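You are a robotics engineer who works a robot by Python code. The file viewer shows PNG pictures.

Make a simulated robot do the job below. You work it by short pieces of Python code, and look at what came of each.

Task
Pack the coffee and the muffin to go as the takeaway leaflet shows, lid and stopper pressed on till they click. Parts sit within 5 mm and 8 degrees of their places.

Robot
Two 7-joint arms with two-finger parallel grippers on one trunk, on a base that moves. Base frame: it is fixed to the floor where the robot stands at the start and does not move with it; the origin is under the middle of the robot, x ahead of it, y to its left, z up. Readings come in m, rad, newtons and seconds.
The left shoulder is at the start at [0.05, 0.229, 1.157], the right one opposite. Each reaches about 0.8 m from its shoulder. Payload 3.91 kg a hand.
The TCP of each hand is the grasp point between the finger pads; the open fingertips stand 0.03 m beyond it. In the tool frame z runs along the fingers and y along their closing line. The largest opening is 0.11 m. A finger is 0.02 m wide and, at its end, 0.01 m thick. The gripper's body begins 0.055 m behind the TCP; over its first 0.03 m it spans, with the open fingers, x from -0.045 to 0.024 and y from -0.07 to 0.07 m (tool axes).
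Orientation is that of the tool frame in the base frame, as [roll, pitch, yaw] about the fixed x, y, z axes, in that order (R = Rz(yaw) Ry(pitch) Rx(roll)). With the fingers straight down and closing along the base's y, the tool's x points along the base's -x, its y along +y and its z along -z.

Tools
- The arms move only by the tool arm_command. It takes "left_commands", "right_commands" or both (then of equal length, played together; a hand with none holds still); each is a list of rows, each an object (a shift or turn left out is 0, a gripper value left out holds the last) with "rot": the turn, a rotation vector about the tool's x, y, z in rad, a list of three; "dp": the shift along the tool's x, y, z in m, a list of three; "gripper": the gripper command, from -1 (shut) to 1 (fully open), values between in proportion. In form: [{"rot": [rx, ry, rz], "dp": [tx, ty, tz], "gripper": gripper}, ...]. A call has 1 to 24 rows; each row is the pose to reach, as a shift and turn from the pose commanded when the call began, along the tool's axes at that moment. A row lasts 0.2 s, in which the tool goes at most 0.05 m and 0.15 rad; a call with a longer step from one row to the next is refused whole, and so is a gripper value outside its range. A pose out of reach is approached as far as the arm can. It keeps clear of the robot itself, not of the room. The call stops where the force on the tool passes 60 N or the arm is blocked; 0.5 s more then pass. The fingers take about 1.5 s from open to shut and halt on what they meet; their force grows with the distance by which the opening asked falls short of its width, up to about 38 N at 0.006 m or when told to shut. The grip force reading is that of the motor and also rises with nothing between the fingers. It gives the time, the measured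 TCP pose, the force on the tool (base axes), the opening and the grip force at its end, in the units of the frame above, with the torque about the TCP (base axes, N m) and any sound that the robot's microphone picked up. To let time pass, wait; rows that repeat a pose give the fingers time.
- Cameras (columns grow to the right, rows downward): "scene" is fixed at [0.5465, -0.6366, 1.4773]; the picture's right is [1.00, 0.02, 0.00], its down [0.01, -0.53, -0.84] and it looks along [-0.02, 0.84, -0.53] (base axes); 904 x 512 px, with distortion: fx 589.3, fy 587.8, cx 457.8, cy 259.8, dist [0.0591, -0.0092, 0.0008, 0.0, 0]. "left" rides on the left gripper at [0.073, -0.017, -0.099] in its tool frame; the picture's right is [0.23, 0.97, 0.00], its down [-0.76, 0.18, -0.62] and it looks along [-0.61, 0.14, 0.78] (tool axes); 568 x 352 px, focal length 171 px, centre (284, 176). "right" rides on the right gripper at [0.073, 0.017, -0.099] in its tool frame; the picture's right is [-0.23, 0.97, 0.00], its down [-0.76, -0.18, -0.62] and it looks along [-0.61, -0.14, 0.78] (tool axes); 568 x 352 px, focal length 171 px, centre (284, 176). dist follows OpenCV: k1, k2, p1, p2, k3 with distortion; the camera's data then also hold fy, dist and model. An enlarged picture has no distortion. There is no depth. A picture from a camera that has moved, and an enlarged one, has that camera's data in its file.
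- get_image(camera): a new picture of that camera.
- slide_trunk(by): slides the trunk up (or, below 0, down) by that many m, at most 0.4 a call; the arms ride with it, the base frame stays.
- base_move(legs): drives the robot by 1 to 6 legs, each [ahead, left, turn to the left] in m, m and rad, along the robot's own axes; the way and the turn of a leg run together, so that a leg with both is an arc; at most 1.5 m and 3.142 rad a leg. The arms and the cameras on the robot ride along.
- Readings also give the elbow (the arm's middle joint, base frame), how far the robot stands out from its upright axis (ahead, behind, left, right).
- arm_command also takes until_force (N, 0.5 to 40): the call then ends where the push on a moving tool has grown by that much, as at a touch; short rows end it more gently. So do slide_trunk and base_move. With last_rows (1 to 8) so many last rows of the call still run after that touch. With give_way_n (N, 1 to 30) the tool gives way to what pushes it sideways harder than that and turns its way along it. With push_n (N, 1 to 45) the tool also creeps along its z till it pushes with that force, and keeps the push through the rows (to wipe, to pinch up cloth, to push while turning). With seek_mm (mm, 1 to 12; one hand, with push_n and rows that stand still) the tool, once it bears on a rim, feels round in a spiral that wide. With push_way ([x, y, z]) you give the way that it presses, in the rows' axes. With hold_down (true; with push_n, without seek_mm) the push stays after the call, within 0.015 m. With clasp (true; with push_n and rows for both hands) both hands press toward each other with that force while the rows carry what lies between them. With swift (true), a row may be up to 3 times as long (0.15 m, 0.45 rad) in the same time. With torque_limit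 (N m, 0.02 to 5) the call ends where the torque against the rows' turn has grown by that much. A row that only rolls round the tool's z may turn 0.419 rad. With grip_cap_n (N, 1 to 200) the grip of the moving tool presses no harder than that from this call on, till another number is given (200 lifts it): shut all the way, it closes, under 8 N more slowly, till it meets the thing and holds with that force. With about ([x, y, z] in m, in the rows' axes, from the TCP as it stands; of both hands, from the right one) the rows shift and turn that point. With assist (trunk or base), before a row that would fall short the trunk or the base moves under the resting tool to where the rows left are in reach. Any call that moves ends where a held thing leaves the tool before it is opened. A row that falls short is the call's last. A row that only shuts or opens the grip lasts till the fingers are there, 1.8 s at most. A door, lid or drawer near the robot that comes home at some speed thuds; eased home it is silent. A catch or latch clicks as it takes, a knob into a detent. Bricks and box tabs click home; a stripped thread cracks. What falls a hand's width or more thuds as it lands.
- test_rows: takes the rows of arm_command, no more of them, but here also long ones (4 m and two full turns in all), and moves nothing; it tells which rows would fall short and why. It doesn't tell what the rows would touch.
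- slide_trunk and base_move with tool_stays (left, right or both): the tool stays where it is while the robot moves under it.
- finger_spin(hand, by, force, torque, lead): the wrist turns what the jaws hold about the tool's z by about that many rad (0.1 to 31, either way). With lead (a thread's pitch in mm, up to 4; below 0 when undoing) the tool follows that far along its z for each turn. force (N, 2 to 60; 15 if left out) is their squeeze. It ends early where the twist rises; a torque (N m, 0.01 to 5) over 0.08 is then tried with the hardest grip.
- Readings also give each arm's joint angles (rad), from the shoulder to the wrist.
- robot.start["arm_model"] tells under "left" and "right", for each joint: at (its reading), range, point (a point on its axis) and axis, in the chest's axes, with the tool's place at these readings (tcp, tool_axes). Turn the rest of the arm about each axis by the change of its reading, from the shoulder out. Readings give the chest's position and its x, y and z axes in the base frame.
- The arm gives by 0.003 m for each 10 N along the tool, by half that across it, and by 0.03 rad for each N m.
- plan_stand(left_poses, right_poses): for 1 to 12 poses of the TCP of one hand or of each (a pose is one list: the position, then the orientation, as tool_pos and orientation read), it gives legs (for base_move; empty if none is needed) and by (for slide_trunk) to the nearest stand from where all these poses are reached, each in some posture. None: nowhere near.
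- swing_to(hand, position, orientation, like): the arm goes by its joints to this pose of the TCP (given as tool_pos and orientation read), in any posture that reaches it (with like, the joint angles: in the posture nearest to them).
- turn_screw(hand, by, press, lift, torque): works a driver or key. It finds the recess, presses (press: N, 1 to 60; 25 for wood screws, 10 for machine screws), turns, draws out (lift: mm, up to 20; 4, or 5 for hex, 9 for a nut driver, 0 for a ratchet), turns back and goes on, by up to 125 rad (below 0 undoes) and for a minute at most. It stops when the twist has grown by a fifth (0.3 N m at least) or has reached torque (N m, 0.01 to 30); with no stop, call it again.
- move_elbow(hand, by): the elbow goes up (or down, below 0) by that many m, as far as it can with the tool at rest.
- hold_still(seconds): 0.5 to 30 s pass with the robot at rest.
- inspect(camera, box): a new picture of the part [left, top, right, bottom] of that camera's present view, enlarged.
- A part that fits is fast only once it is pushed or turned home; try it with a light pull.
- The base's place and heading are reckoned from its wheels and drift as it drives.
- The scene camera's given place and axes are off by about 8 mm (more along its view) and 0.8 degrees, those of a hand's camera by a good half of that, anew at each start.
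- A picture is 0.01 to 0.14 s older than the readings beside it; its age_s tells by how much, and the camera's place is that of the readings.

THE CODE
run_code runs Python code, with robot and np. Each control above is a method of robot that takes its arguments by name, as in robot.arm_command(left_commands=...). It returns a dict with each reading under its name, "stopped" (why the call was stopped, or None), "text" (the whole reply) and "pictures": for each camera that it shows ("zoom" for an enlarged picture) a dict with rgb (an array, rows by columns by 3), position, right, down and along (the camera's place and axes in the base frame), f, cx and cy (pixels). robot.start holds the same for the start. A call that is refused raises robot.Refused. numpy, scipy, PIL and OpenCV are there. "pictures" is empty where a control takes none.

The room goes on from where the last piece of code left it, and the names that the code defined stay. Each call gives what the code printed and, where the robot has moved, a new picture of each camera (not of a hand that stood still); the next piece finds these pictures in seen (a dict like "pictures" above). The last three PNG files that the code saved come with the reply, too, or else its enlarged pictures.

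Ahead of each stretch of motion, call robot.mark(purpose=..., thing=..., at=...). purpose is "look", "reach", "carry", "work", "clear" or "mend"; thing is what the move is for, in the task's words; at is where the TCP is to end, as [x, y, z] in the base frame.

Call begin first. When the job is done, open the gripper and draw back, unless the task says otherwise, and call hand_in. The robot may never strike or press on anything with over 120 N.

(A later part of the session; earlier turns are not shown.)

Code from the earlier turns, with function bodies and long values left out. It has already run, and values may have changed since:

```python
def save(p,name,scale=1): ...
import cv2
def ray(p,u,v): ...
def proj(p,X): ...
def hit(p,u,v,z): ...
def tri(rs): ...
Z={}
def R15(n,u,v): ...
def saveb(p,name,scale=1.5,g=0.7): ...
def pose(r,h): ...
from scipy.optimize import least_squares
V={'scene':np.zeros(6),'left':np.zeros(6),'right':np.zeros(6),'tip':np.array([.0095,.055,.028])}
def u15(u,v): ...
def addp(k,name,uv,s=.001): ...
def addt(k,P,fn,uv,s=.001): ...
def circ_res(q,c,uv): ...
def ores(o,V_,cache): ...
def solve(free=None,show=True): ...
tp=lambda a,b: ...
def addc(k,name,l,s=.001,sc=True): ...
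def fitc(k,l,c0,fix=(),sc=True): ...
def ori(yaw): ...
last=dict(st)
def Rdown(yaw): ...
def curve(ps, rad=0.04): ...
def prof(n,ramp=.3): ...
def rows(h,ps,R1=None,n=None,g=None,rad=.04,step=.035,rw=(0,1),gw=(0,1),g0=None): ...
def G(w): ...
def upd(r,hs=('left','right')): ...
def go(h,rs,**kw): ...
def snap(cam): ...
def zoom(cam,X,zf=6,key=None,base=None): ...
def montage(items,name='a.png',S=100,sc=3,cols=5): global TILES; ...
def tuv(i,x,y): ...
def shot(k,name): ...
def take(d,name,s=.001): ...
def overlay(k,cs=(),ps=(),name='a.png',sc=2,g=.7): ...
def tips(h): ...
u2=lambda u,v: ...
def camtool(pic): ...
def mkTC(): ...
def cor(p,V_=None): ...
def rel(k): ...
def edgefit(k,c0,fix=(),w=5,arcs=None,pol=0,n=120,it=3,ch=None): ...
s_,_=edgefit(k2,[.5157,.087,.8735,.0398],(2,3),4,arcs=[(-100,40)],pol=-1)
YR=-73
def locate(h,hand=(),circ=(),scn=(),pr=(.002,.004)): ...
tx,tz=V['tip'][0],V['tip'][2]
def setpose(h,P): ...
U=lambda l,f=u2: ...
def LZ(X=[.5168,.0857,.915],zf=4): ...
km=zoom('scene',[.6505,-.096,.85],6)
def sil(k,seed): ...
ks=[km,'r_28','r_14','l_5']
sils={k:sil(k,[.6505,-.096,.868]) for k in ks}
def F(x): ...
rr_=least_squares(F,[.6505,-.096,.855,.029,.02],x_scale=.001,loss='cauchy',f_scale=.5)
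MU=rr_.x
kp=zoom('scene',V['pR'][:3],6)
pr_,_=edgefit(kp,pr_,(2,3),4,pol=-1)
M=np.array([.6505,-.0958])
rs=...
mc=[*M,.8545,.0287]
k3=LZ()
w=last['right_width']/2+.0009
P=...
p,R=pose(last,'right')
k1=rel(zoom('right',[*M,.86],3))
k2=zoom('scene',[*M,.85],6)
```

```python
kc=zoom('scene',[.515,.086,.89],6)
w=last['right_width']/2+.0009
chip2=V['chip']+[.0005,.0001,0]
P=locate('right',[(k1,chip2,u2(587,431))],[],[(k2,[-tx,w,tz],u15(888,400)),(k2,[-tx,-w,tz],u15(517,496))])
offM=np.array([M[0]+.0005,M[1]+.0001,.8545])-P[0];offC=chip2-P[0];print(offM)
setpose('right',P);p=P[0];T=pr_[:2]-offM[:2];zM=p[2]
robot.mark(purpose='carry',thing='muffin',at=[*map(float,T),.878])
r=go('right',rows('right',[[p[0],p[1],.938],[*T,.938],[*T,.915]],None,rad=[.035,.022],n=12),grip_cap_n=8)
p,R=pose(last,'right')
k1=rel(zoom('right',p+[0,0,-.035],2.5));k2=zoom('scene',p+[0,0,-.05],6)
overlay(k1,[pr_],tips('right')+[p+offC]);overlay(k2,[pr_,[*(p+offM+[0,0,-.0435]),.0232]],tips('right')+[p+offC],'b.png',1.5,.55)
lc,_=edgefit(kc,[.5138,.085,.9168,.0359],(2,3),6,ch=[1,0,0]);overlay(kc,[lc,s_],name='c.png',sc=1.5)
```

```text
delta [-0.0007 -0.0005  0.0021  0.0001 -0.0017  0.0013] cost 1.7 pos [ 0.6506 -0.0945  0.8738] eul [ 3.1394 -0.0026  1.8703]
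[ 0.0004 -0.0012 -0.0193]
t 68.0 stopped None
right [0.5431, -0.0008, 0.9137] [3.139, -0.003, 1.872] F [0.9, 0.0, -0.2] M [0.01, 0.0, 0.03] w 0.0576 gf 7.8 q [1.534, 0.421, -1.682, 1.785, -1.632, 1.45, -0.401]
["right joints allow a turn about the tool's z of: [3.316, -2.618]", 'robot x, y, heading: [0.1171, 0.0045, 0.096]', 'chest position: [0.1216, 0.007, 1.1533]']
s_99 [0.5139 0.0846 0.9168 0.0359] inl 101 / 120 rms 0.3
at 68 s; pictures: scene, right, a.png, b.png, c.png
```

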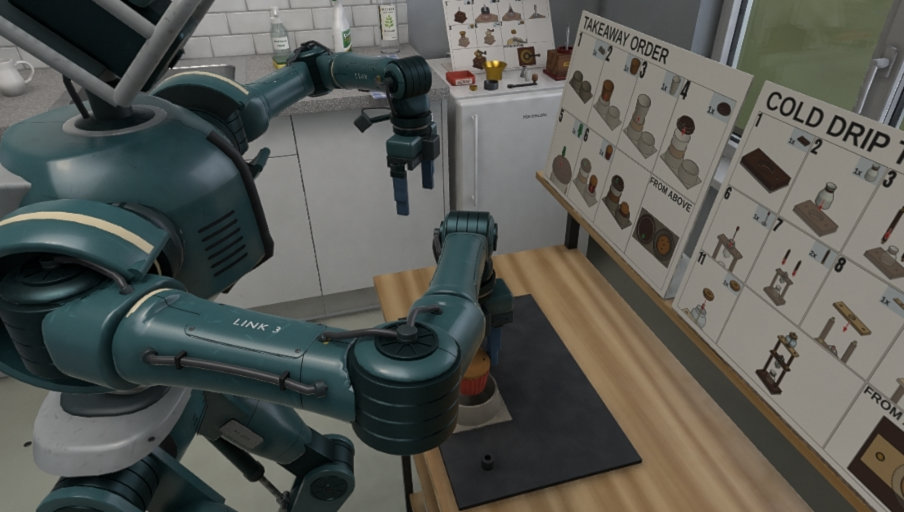

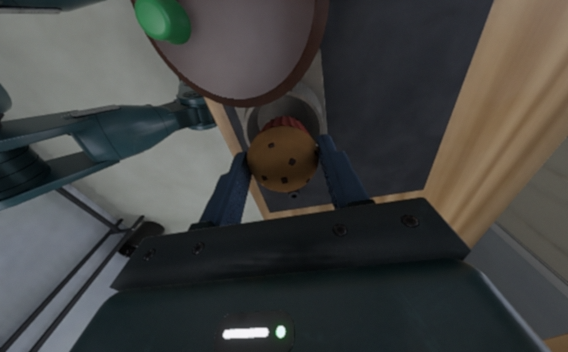

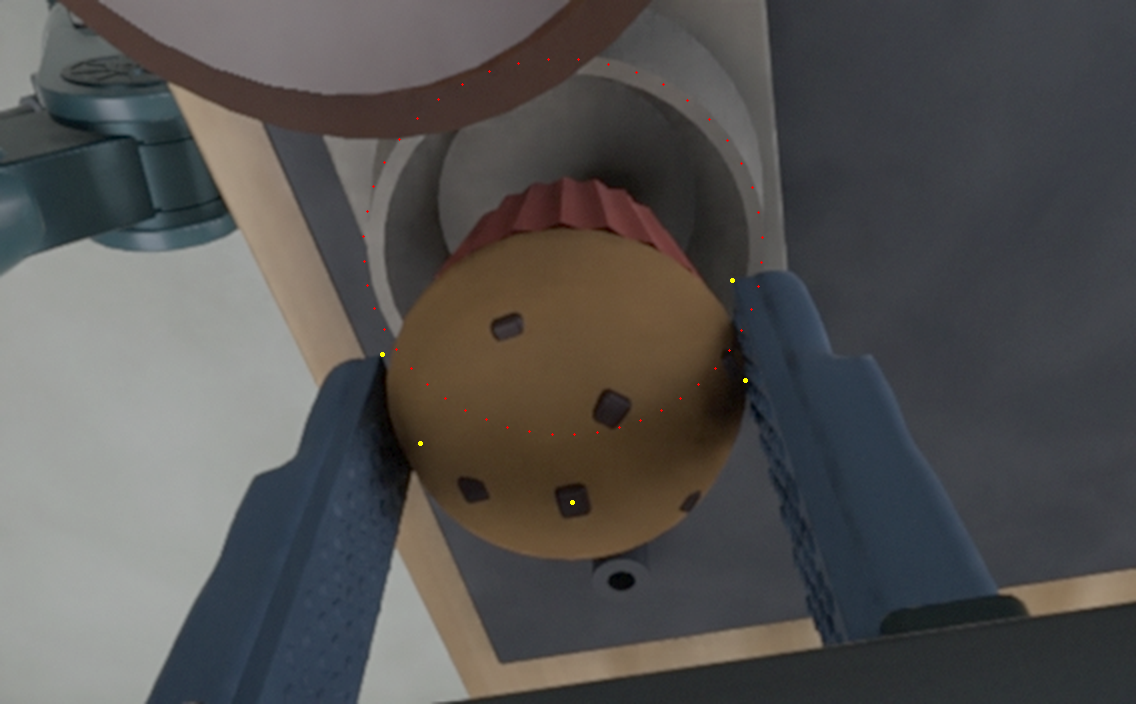

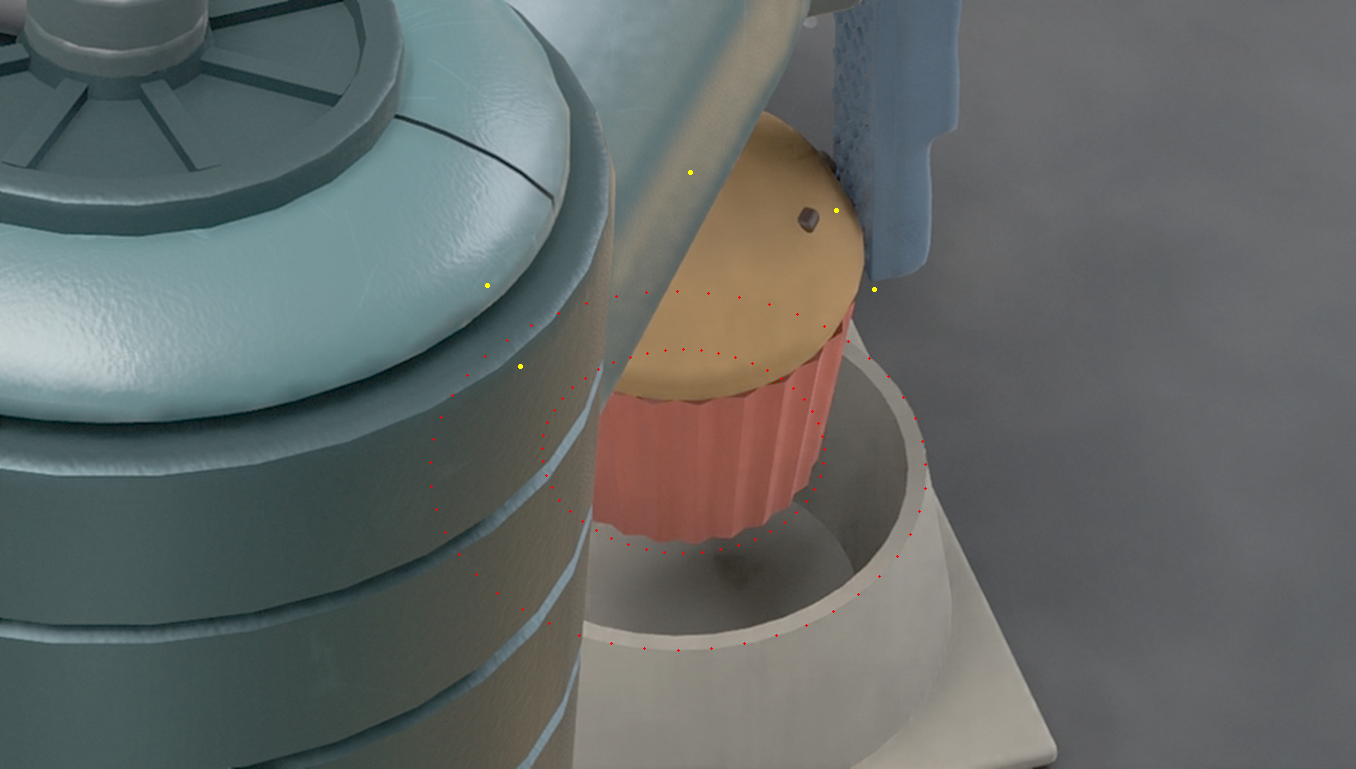

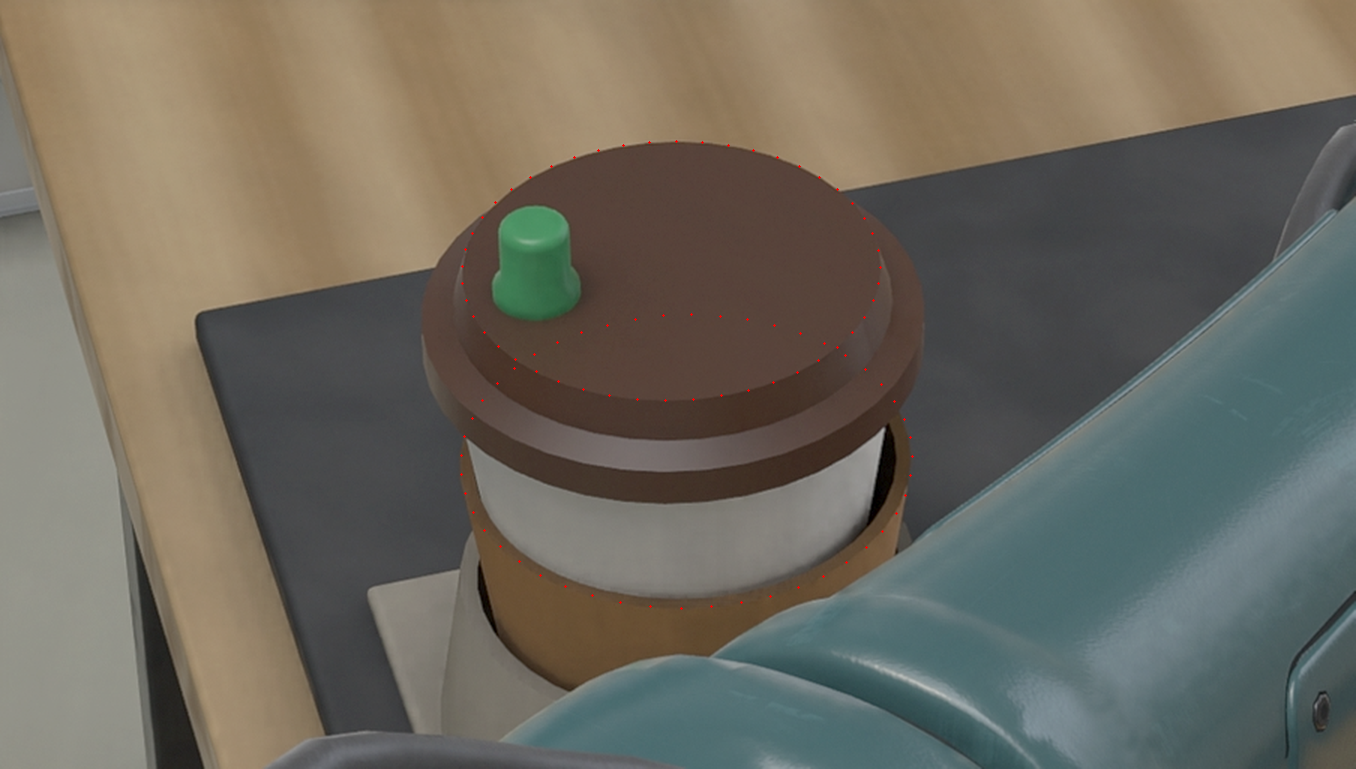

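```python
r=go('right',rows('right',[p+[-.0004,0,-.041]],None,n=12),until_force=2.5)
print('descent',p[2]-last['right_tool_pos'][2])
p,R=pose(last,'right')
k1=rel(zoom('right',p+[0,0,-.025],2.2));k2=zoom('scene',p+[0,0,-.03],6)
overlay(k1,[pr_],tips('right')+[p+offC]);overlay(k2,[pr_,[*pr_[:2],.8585,.0287]],tips('right')+[p+offC],'b.png',1.5,.55)
k3=LZ([.52,.07,.92],3);overlay(k3,[lc],name='c.png')
```

```text
t 70.9 stopped stopped in row 12 (right hand): the force on the tool changed by as much as was asked; the commanded pose now lies on the row's line, as far along as the tool got
right [0.5424, 0.0002, 0.8767] [3.139, -0.003, 1.872] F [-0.9, 0.2, -0.2] M [0.02, 0.01, -0.01] w 0.0576 gf 8.3 q [1.468, 0.41, -1.726, 1.758, -1.702, 1.395, -0.403]
["right joints allow a turn about the tool's z of: [3.665, -2.618]", 'robot x, y, heading: [0.1171, 0.0045, 0.096]', 'chest position: [0.1215, 0.0071, 1.1532]', "stopped in row 12 (right hand): the force on the tool changed by as much as was asked; the commanded pose now lies on the row's line, as far along as the tool got"]
descent 0.03699999999999992
at 71 s; pictures: scene, right, a.png, b.png, c.png
```

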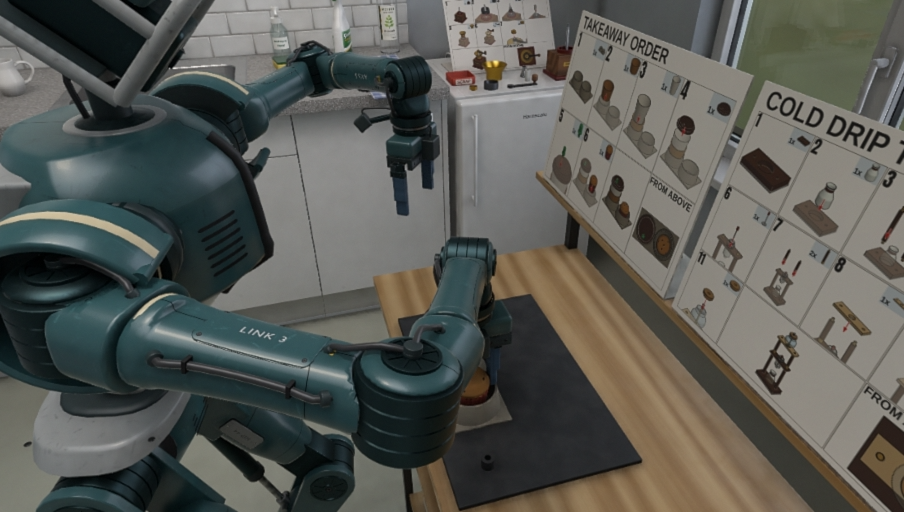

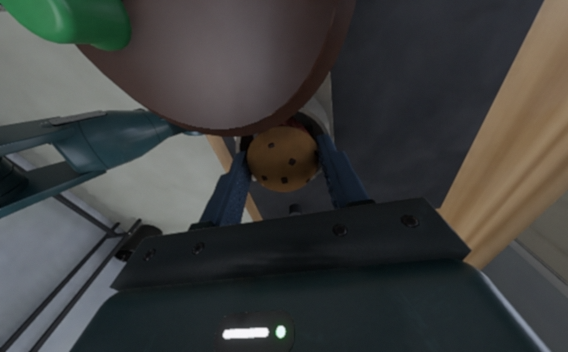

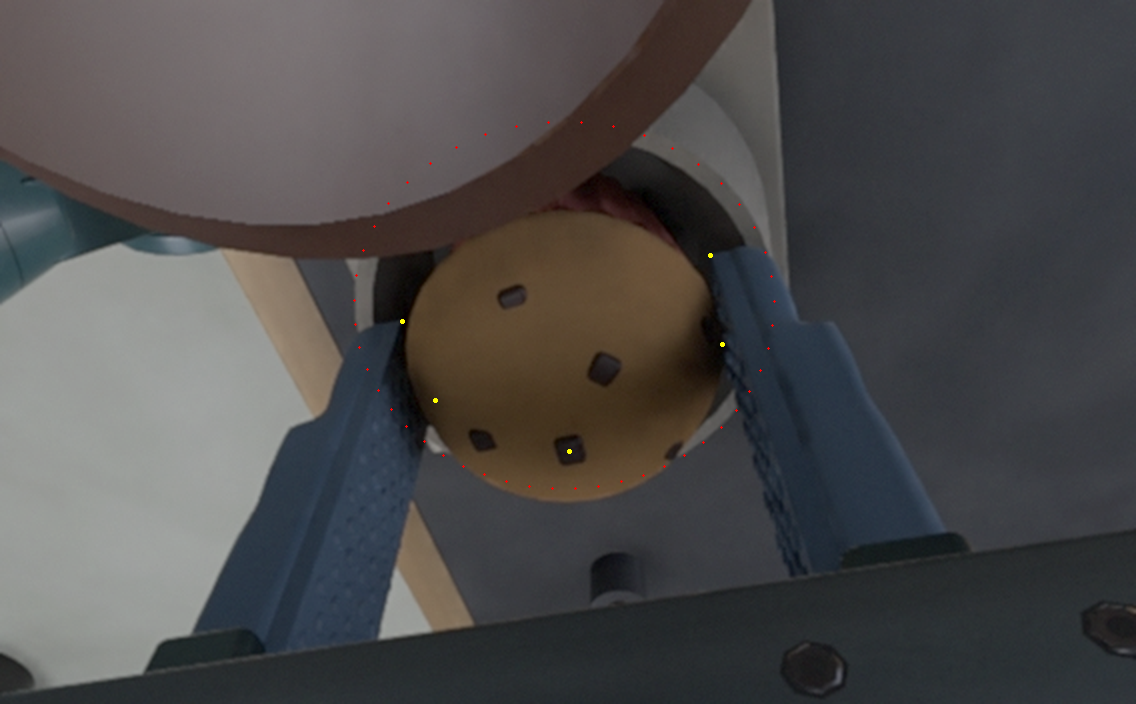

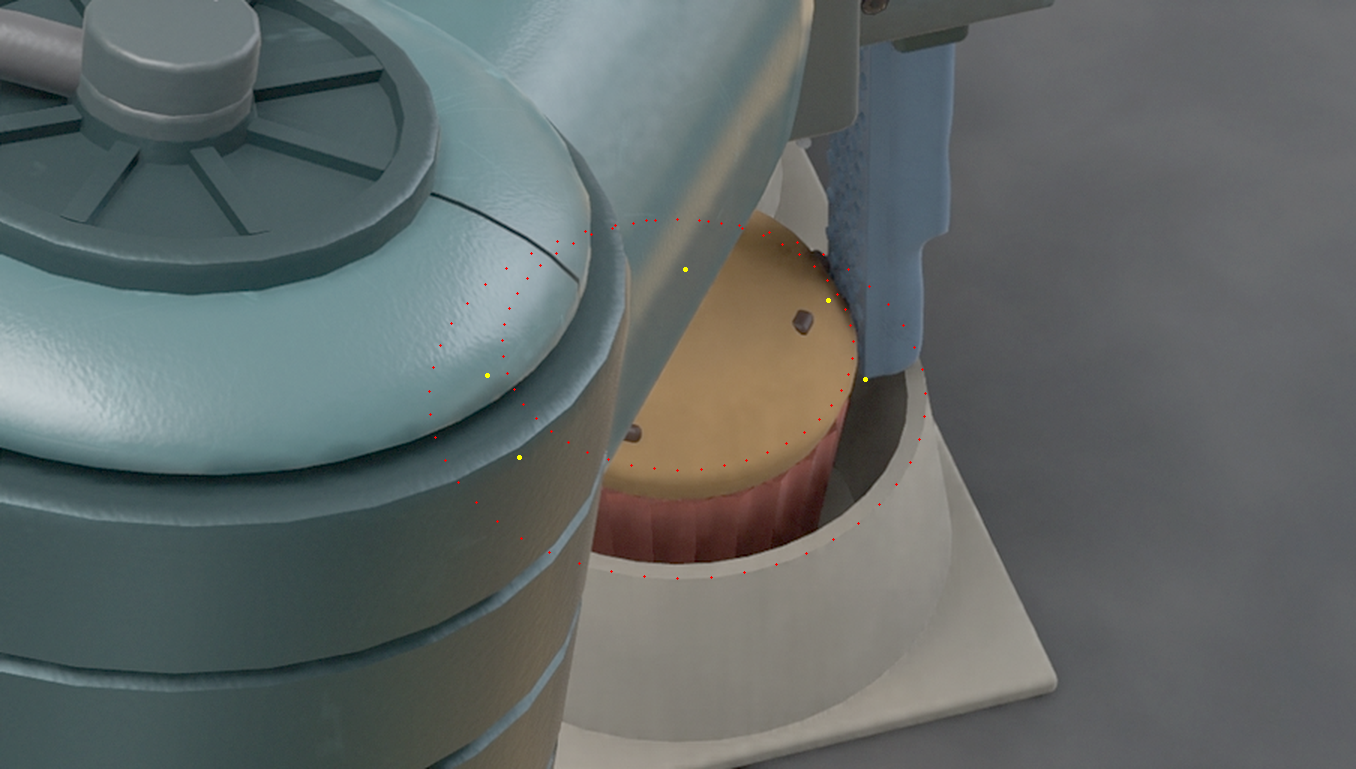

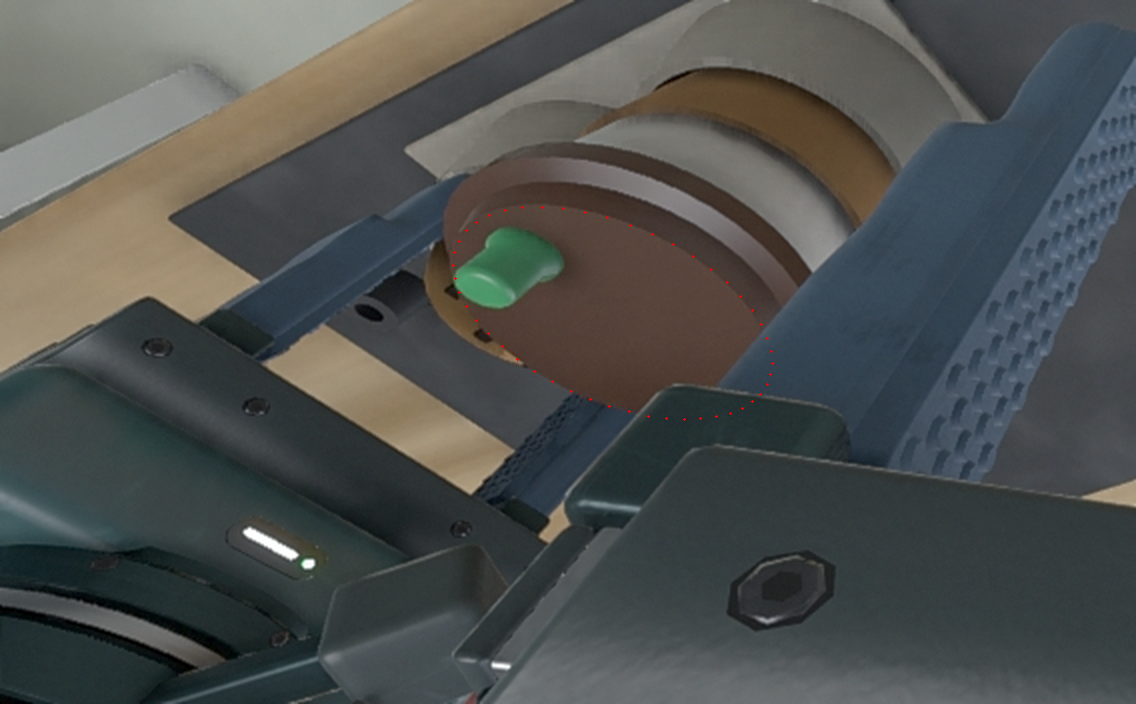

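```python
robot.mark(purpose='clear',thing='muffin',at=[.42,-.16,1.05])
r=go('right',[{'gripper':G(.076)}])
p,R=pose(last,'right')
rs=rows('right',[[p[0],p[1]-.002,.99],[.42,-.16,1.05]],None,rad=.05,n=12,g=1,g0=G(.076),gw=(.1,.7))
print(robot.test_rows(right_commands=rs)['text'])
r=go('right',rs)
kf=zoom('scene',[.529,.043,.868],3.4)
lc,_=edgefit(kf,lc,(2,3),4,ch=[1,0,0]);s2,_=edgefit(kf,s_,(2,3),2,arcs=[(-180,0)]);p2,_=edgefit(kf,pr_,(2,3),3,arcs=[(-200,20)],pol=-1)
saveb(Z[kf],'a.png')
sils={kf:sil(kf,[*pr_[:2],.872])}
def Fm(y):
    x=np.array([y[0],y[1],MU[2]+.004,MU[3],MU[4]]);uv=sils[kf];q=cor(Z[kf]);d=q['along']+((uv[:,:1]-q['cx'])/q['f'])*q['right']+((uv[:,1:]-q['cy'])/q['f'])*q['down'];s=np.array([x[3],x[3],x[4]]);d=d/s;d/=np.linalg.norm(d,axis=1,keepdims=True)
    return (np.linalg.norm(np.cross((x[:3]-q['position'])/s,d),axis=1)-1)*30
m=least_squares(Fm,pr_[:2],x_scale=.001,loss='cauchy',f_scale=.5).x;print('muffin-pocket',m-p2[:2],'lid-sleeve',lc[:2]-s2[:2],'pitch',np.linalg.norm(s2[:2]-p2[:2]))
sp=hit(cor(Z[kc]),*u15(536,293),.9175);d=sp[:2]-lc[:2];e=s2[:2]-p2[:2];print('stopper dir',np.degrees(np.arctan2(d[1],d[0])),'front',np.degrees(np.arctan2(e[1],e[0]))-270,np.linalg.norm(d))
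```

```text
t 71.5 stopped None
right [0.5425, 0.0001, 0.8767] [3.139, -0.003, 1.872] F [-0.2, 0.3, 0.0] M [0.0, 0.02, -0.04] w 0.0758 gf 0.0 q [1.468, 0.41, -1.726, 1.758, -1.702, 1.395, -0.403]
["right joints allow a turn about the tool's z of: [3.665, -2.618]", 'robot x, y, heading: [0.1171, 0.0045, 0.096]', 'chest position: [0.1216, 0.0071, 1.1533]']
every row is in reach
t 74.2 stopped None
right [0.4187, -0.1591, 1.0485] [3.133, -0.003, 1.865] F [-0.3, -0.5, 1.3] M [0.02, 0.02, -0.02] w 0.1101 gf 0.2 q [1.791, 1.047, -1.428, 2.442, -1.25, 1.691, -0.34]
["right joints allow a turn about the tool's z of: [3.316, -2.618]", 'robot x, y, heading: [0.1171, 0.0045, 0.096]', 'chest position: [0.1215, 0.0071, 1.1539]']
s_105 [0.5138 0.0847 0.9168 0.0359] inl 98 / 120 rms 0.24
s_105 [0.5154 0.0859 0.8735 0.0398] inl 54 / 60 rms 0.24
s_105 [ 0.5426 -0.0015  0.847   0.0409] inl 73 / 74 rms 0.19
muffin-pocket [-0.0001 -0.001 ] lid-sleeve [-0.0015 -0.0012] pitch 0.09155378580655031
stopper dir -160.15290844392374 front -162.69111611665335 0.02425488161693045
at 74 s; pictures: scene, right, a.png
```

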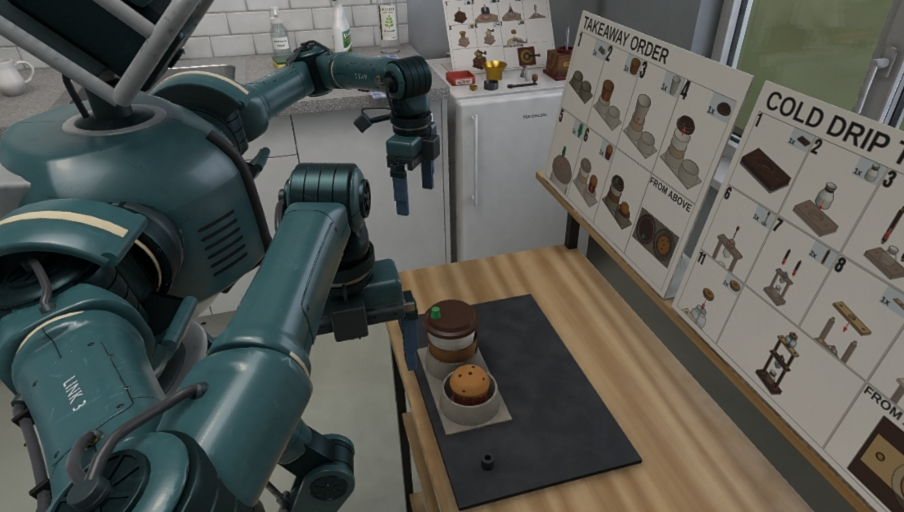

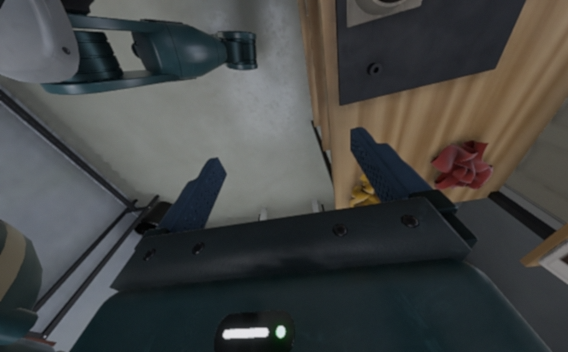

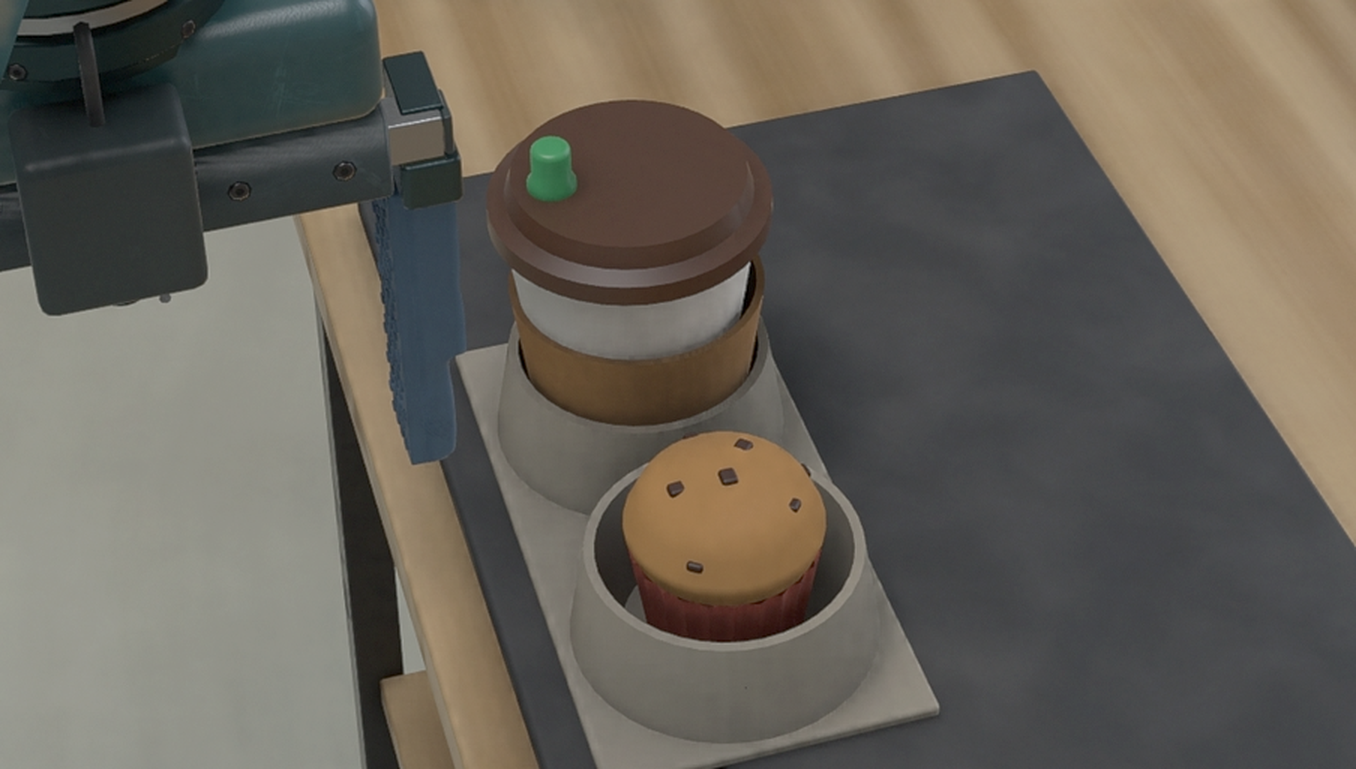

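Request:
hand_in()

```text
Handed in.
```

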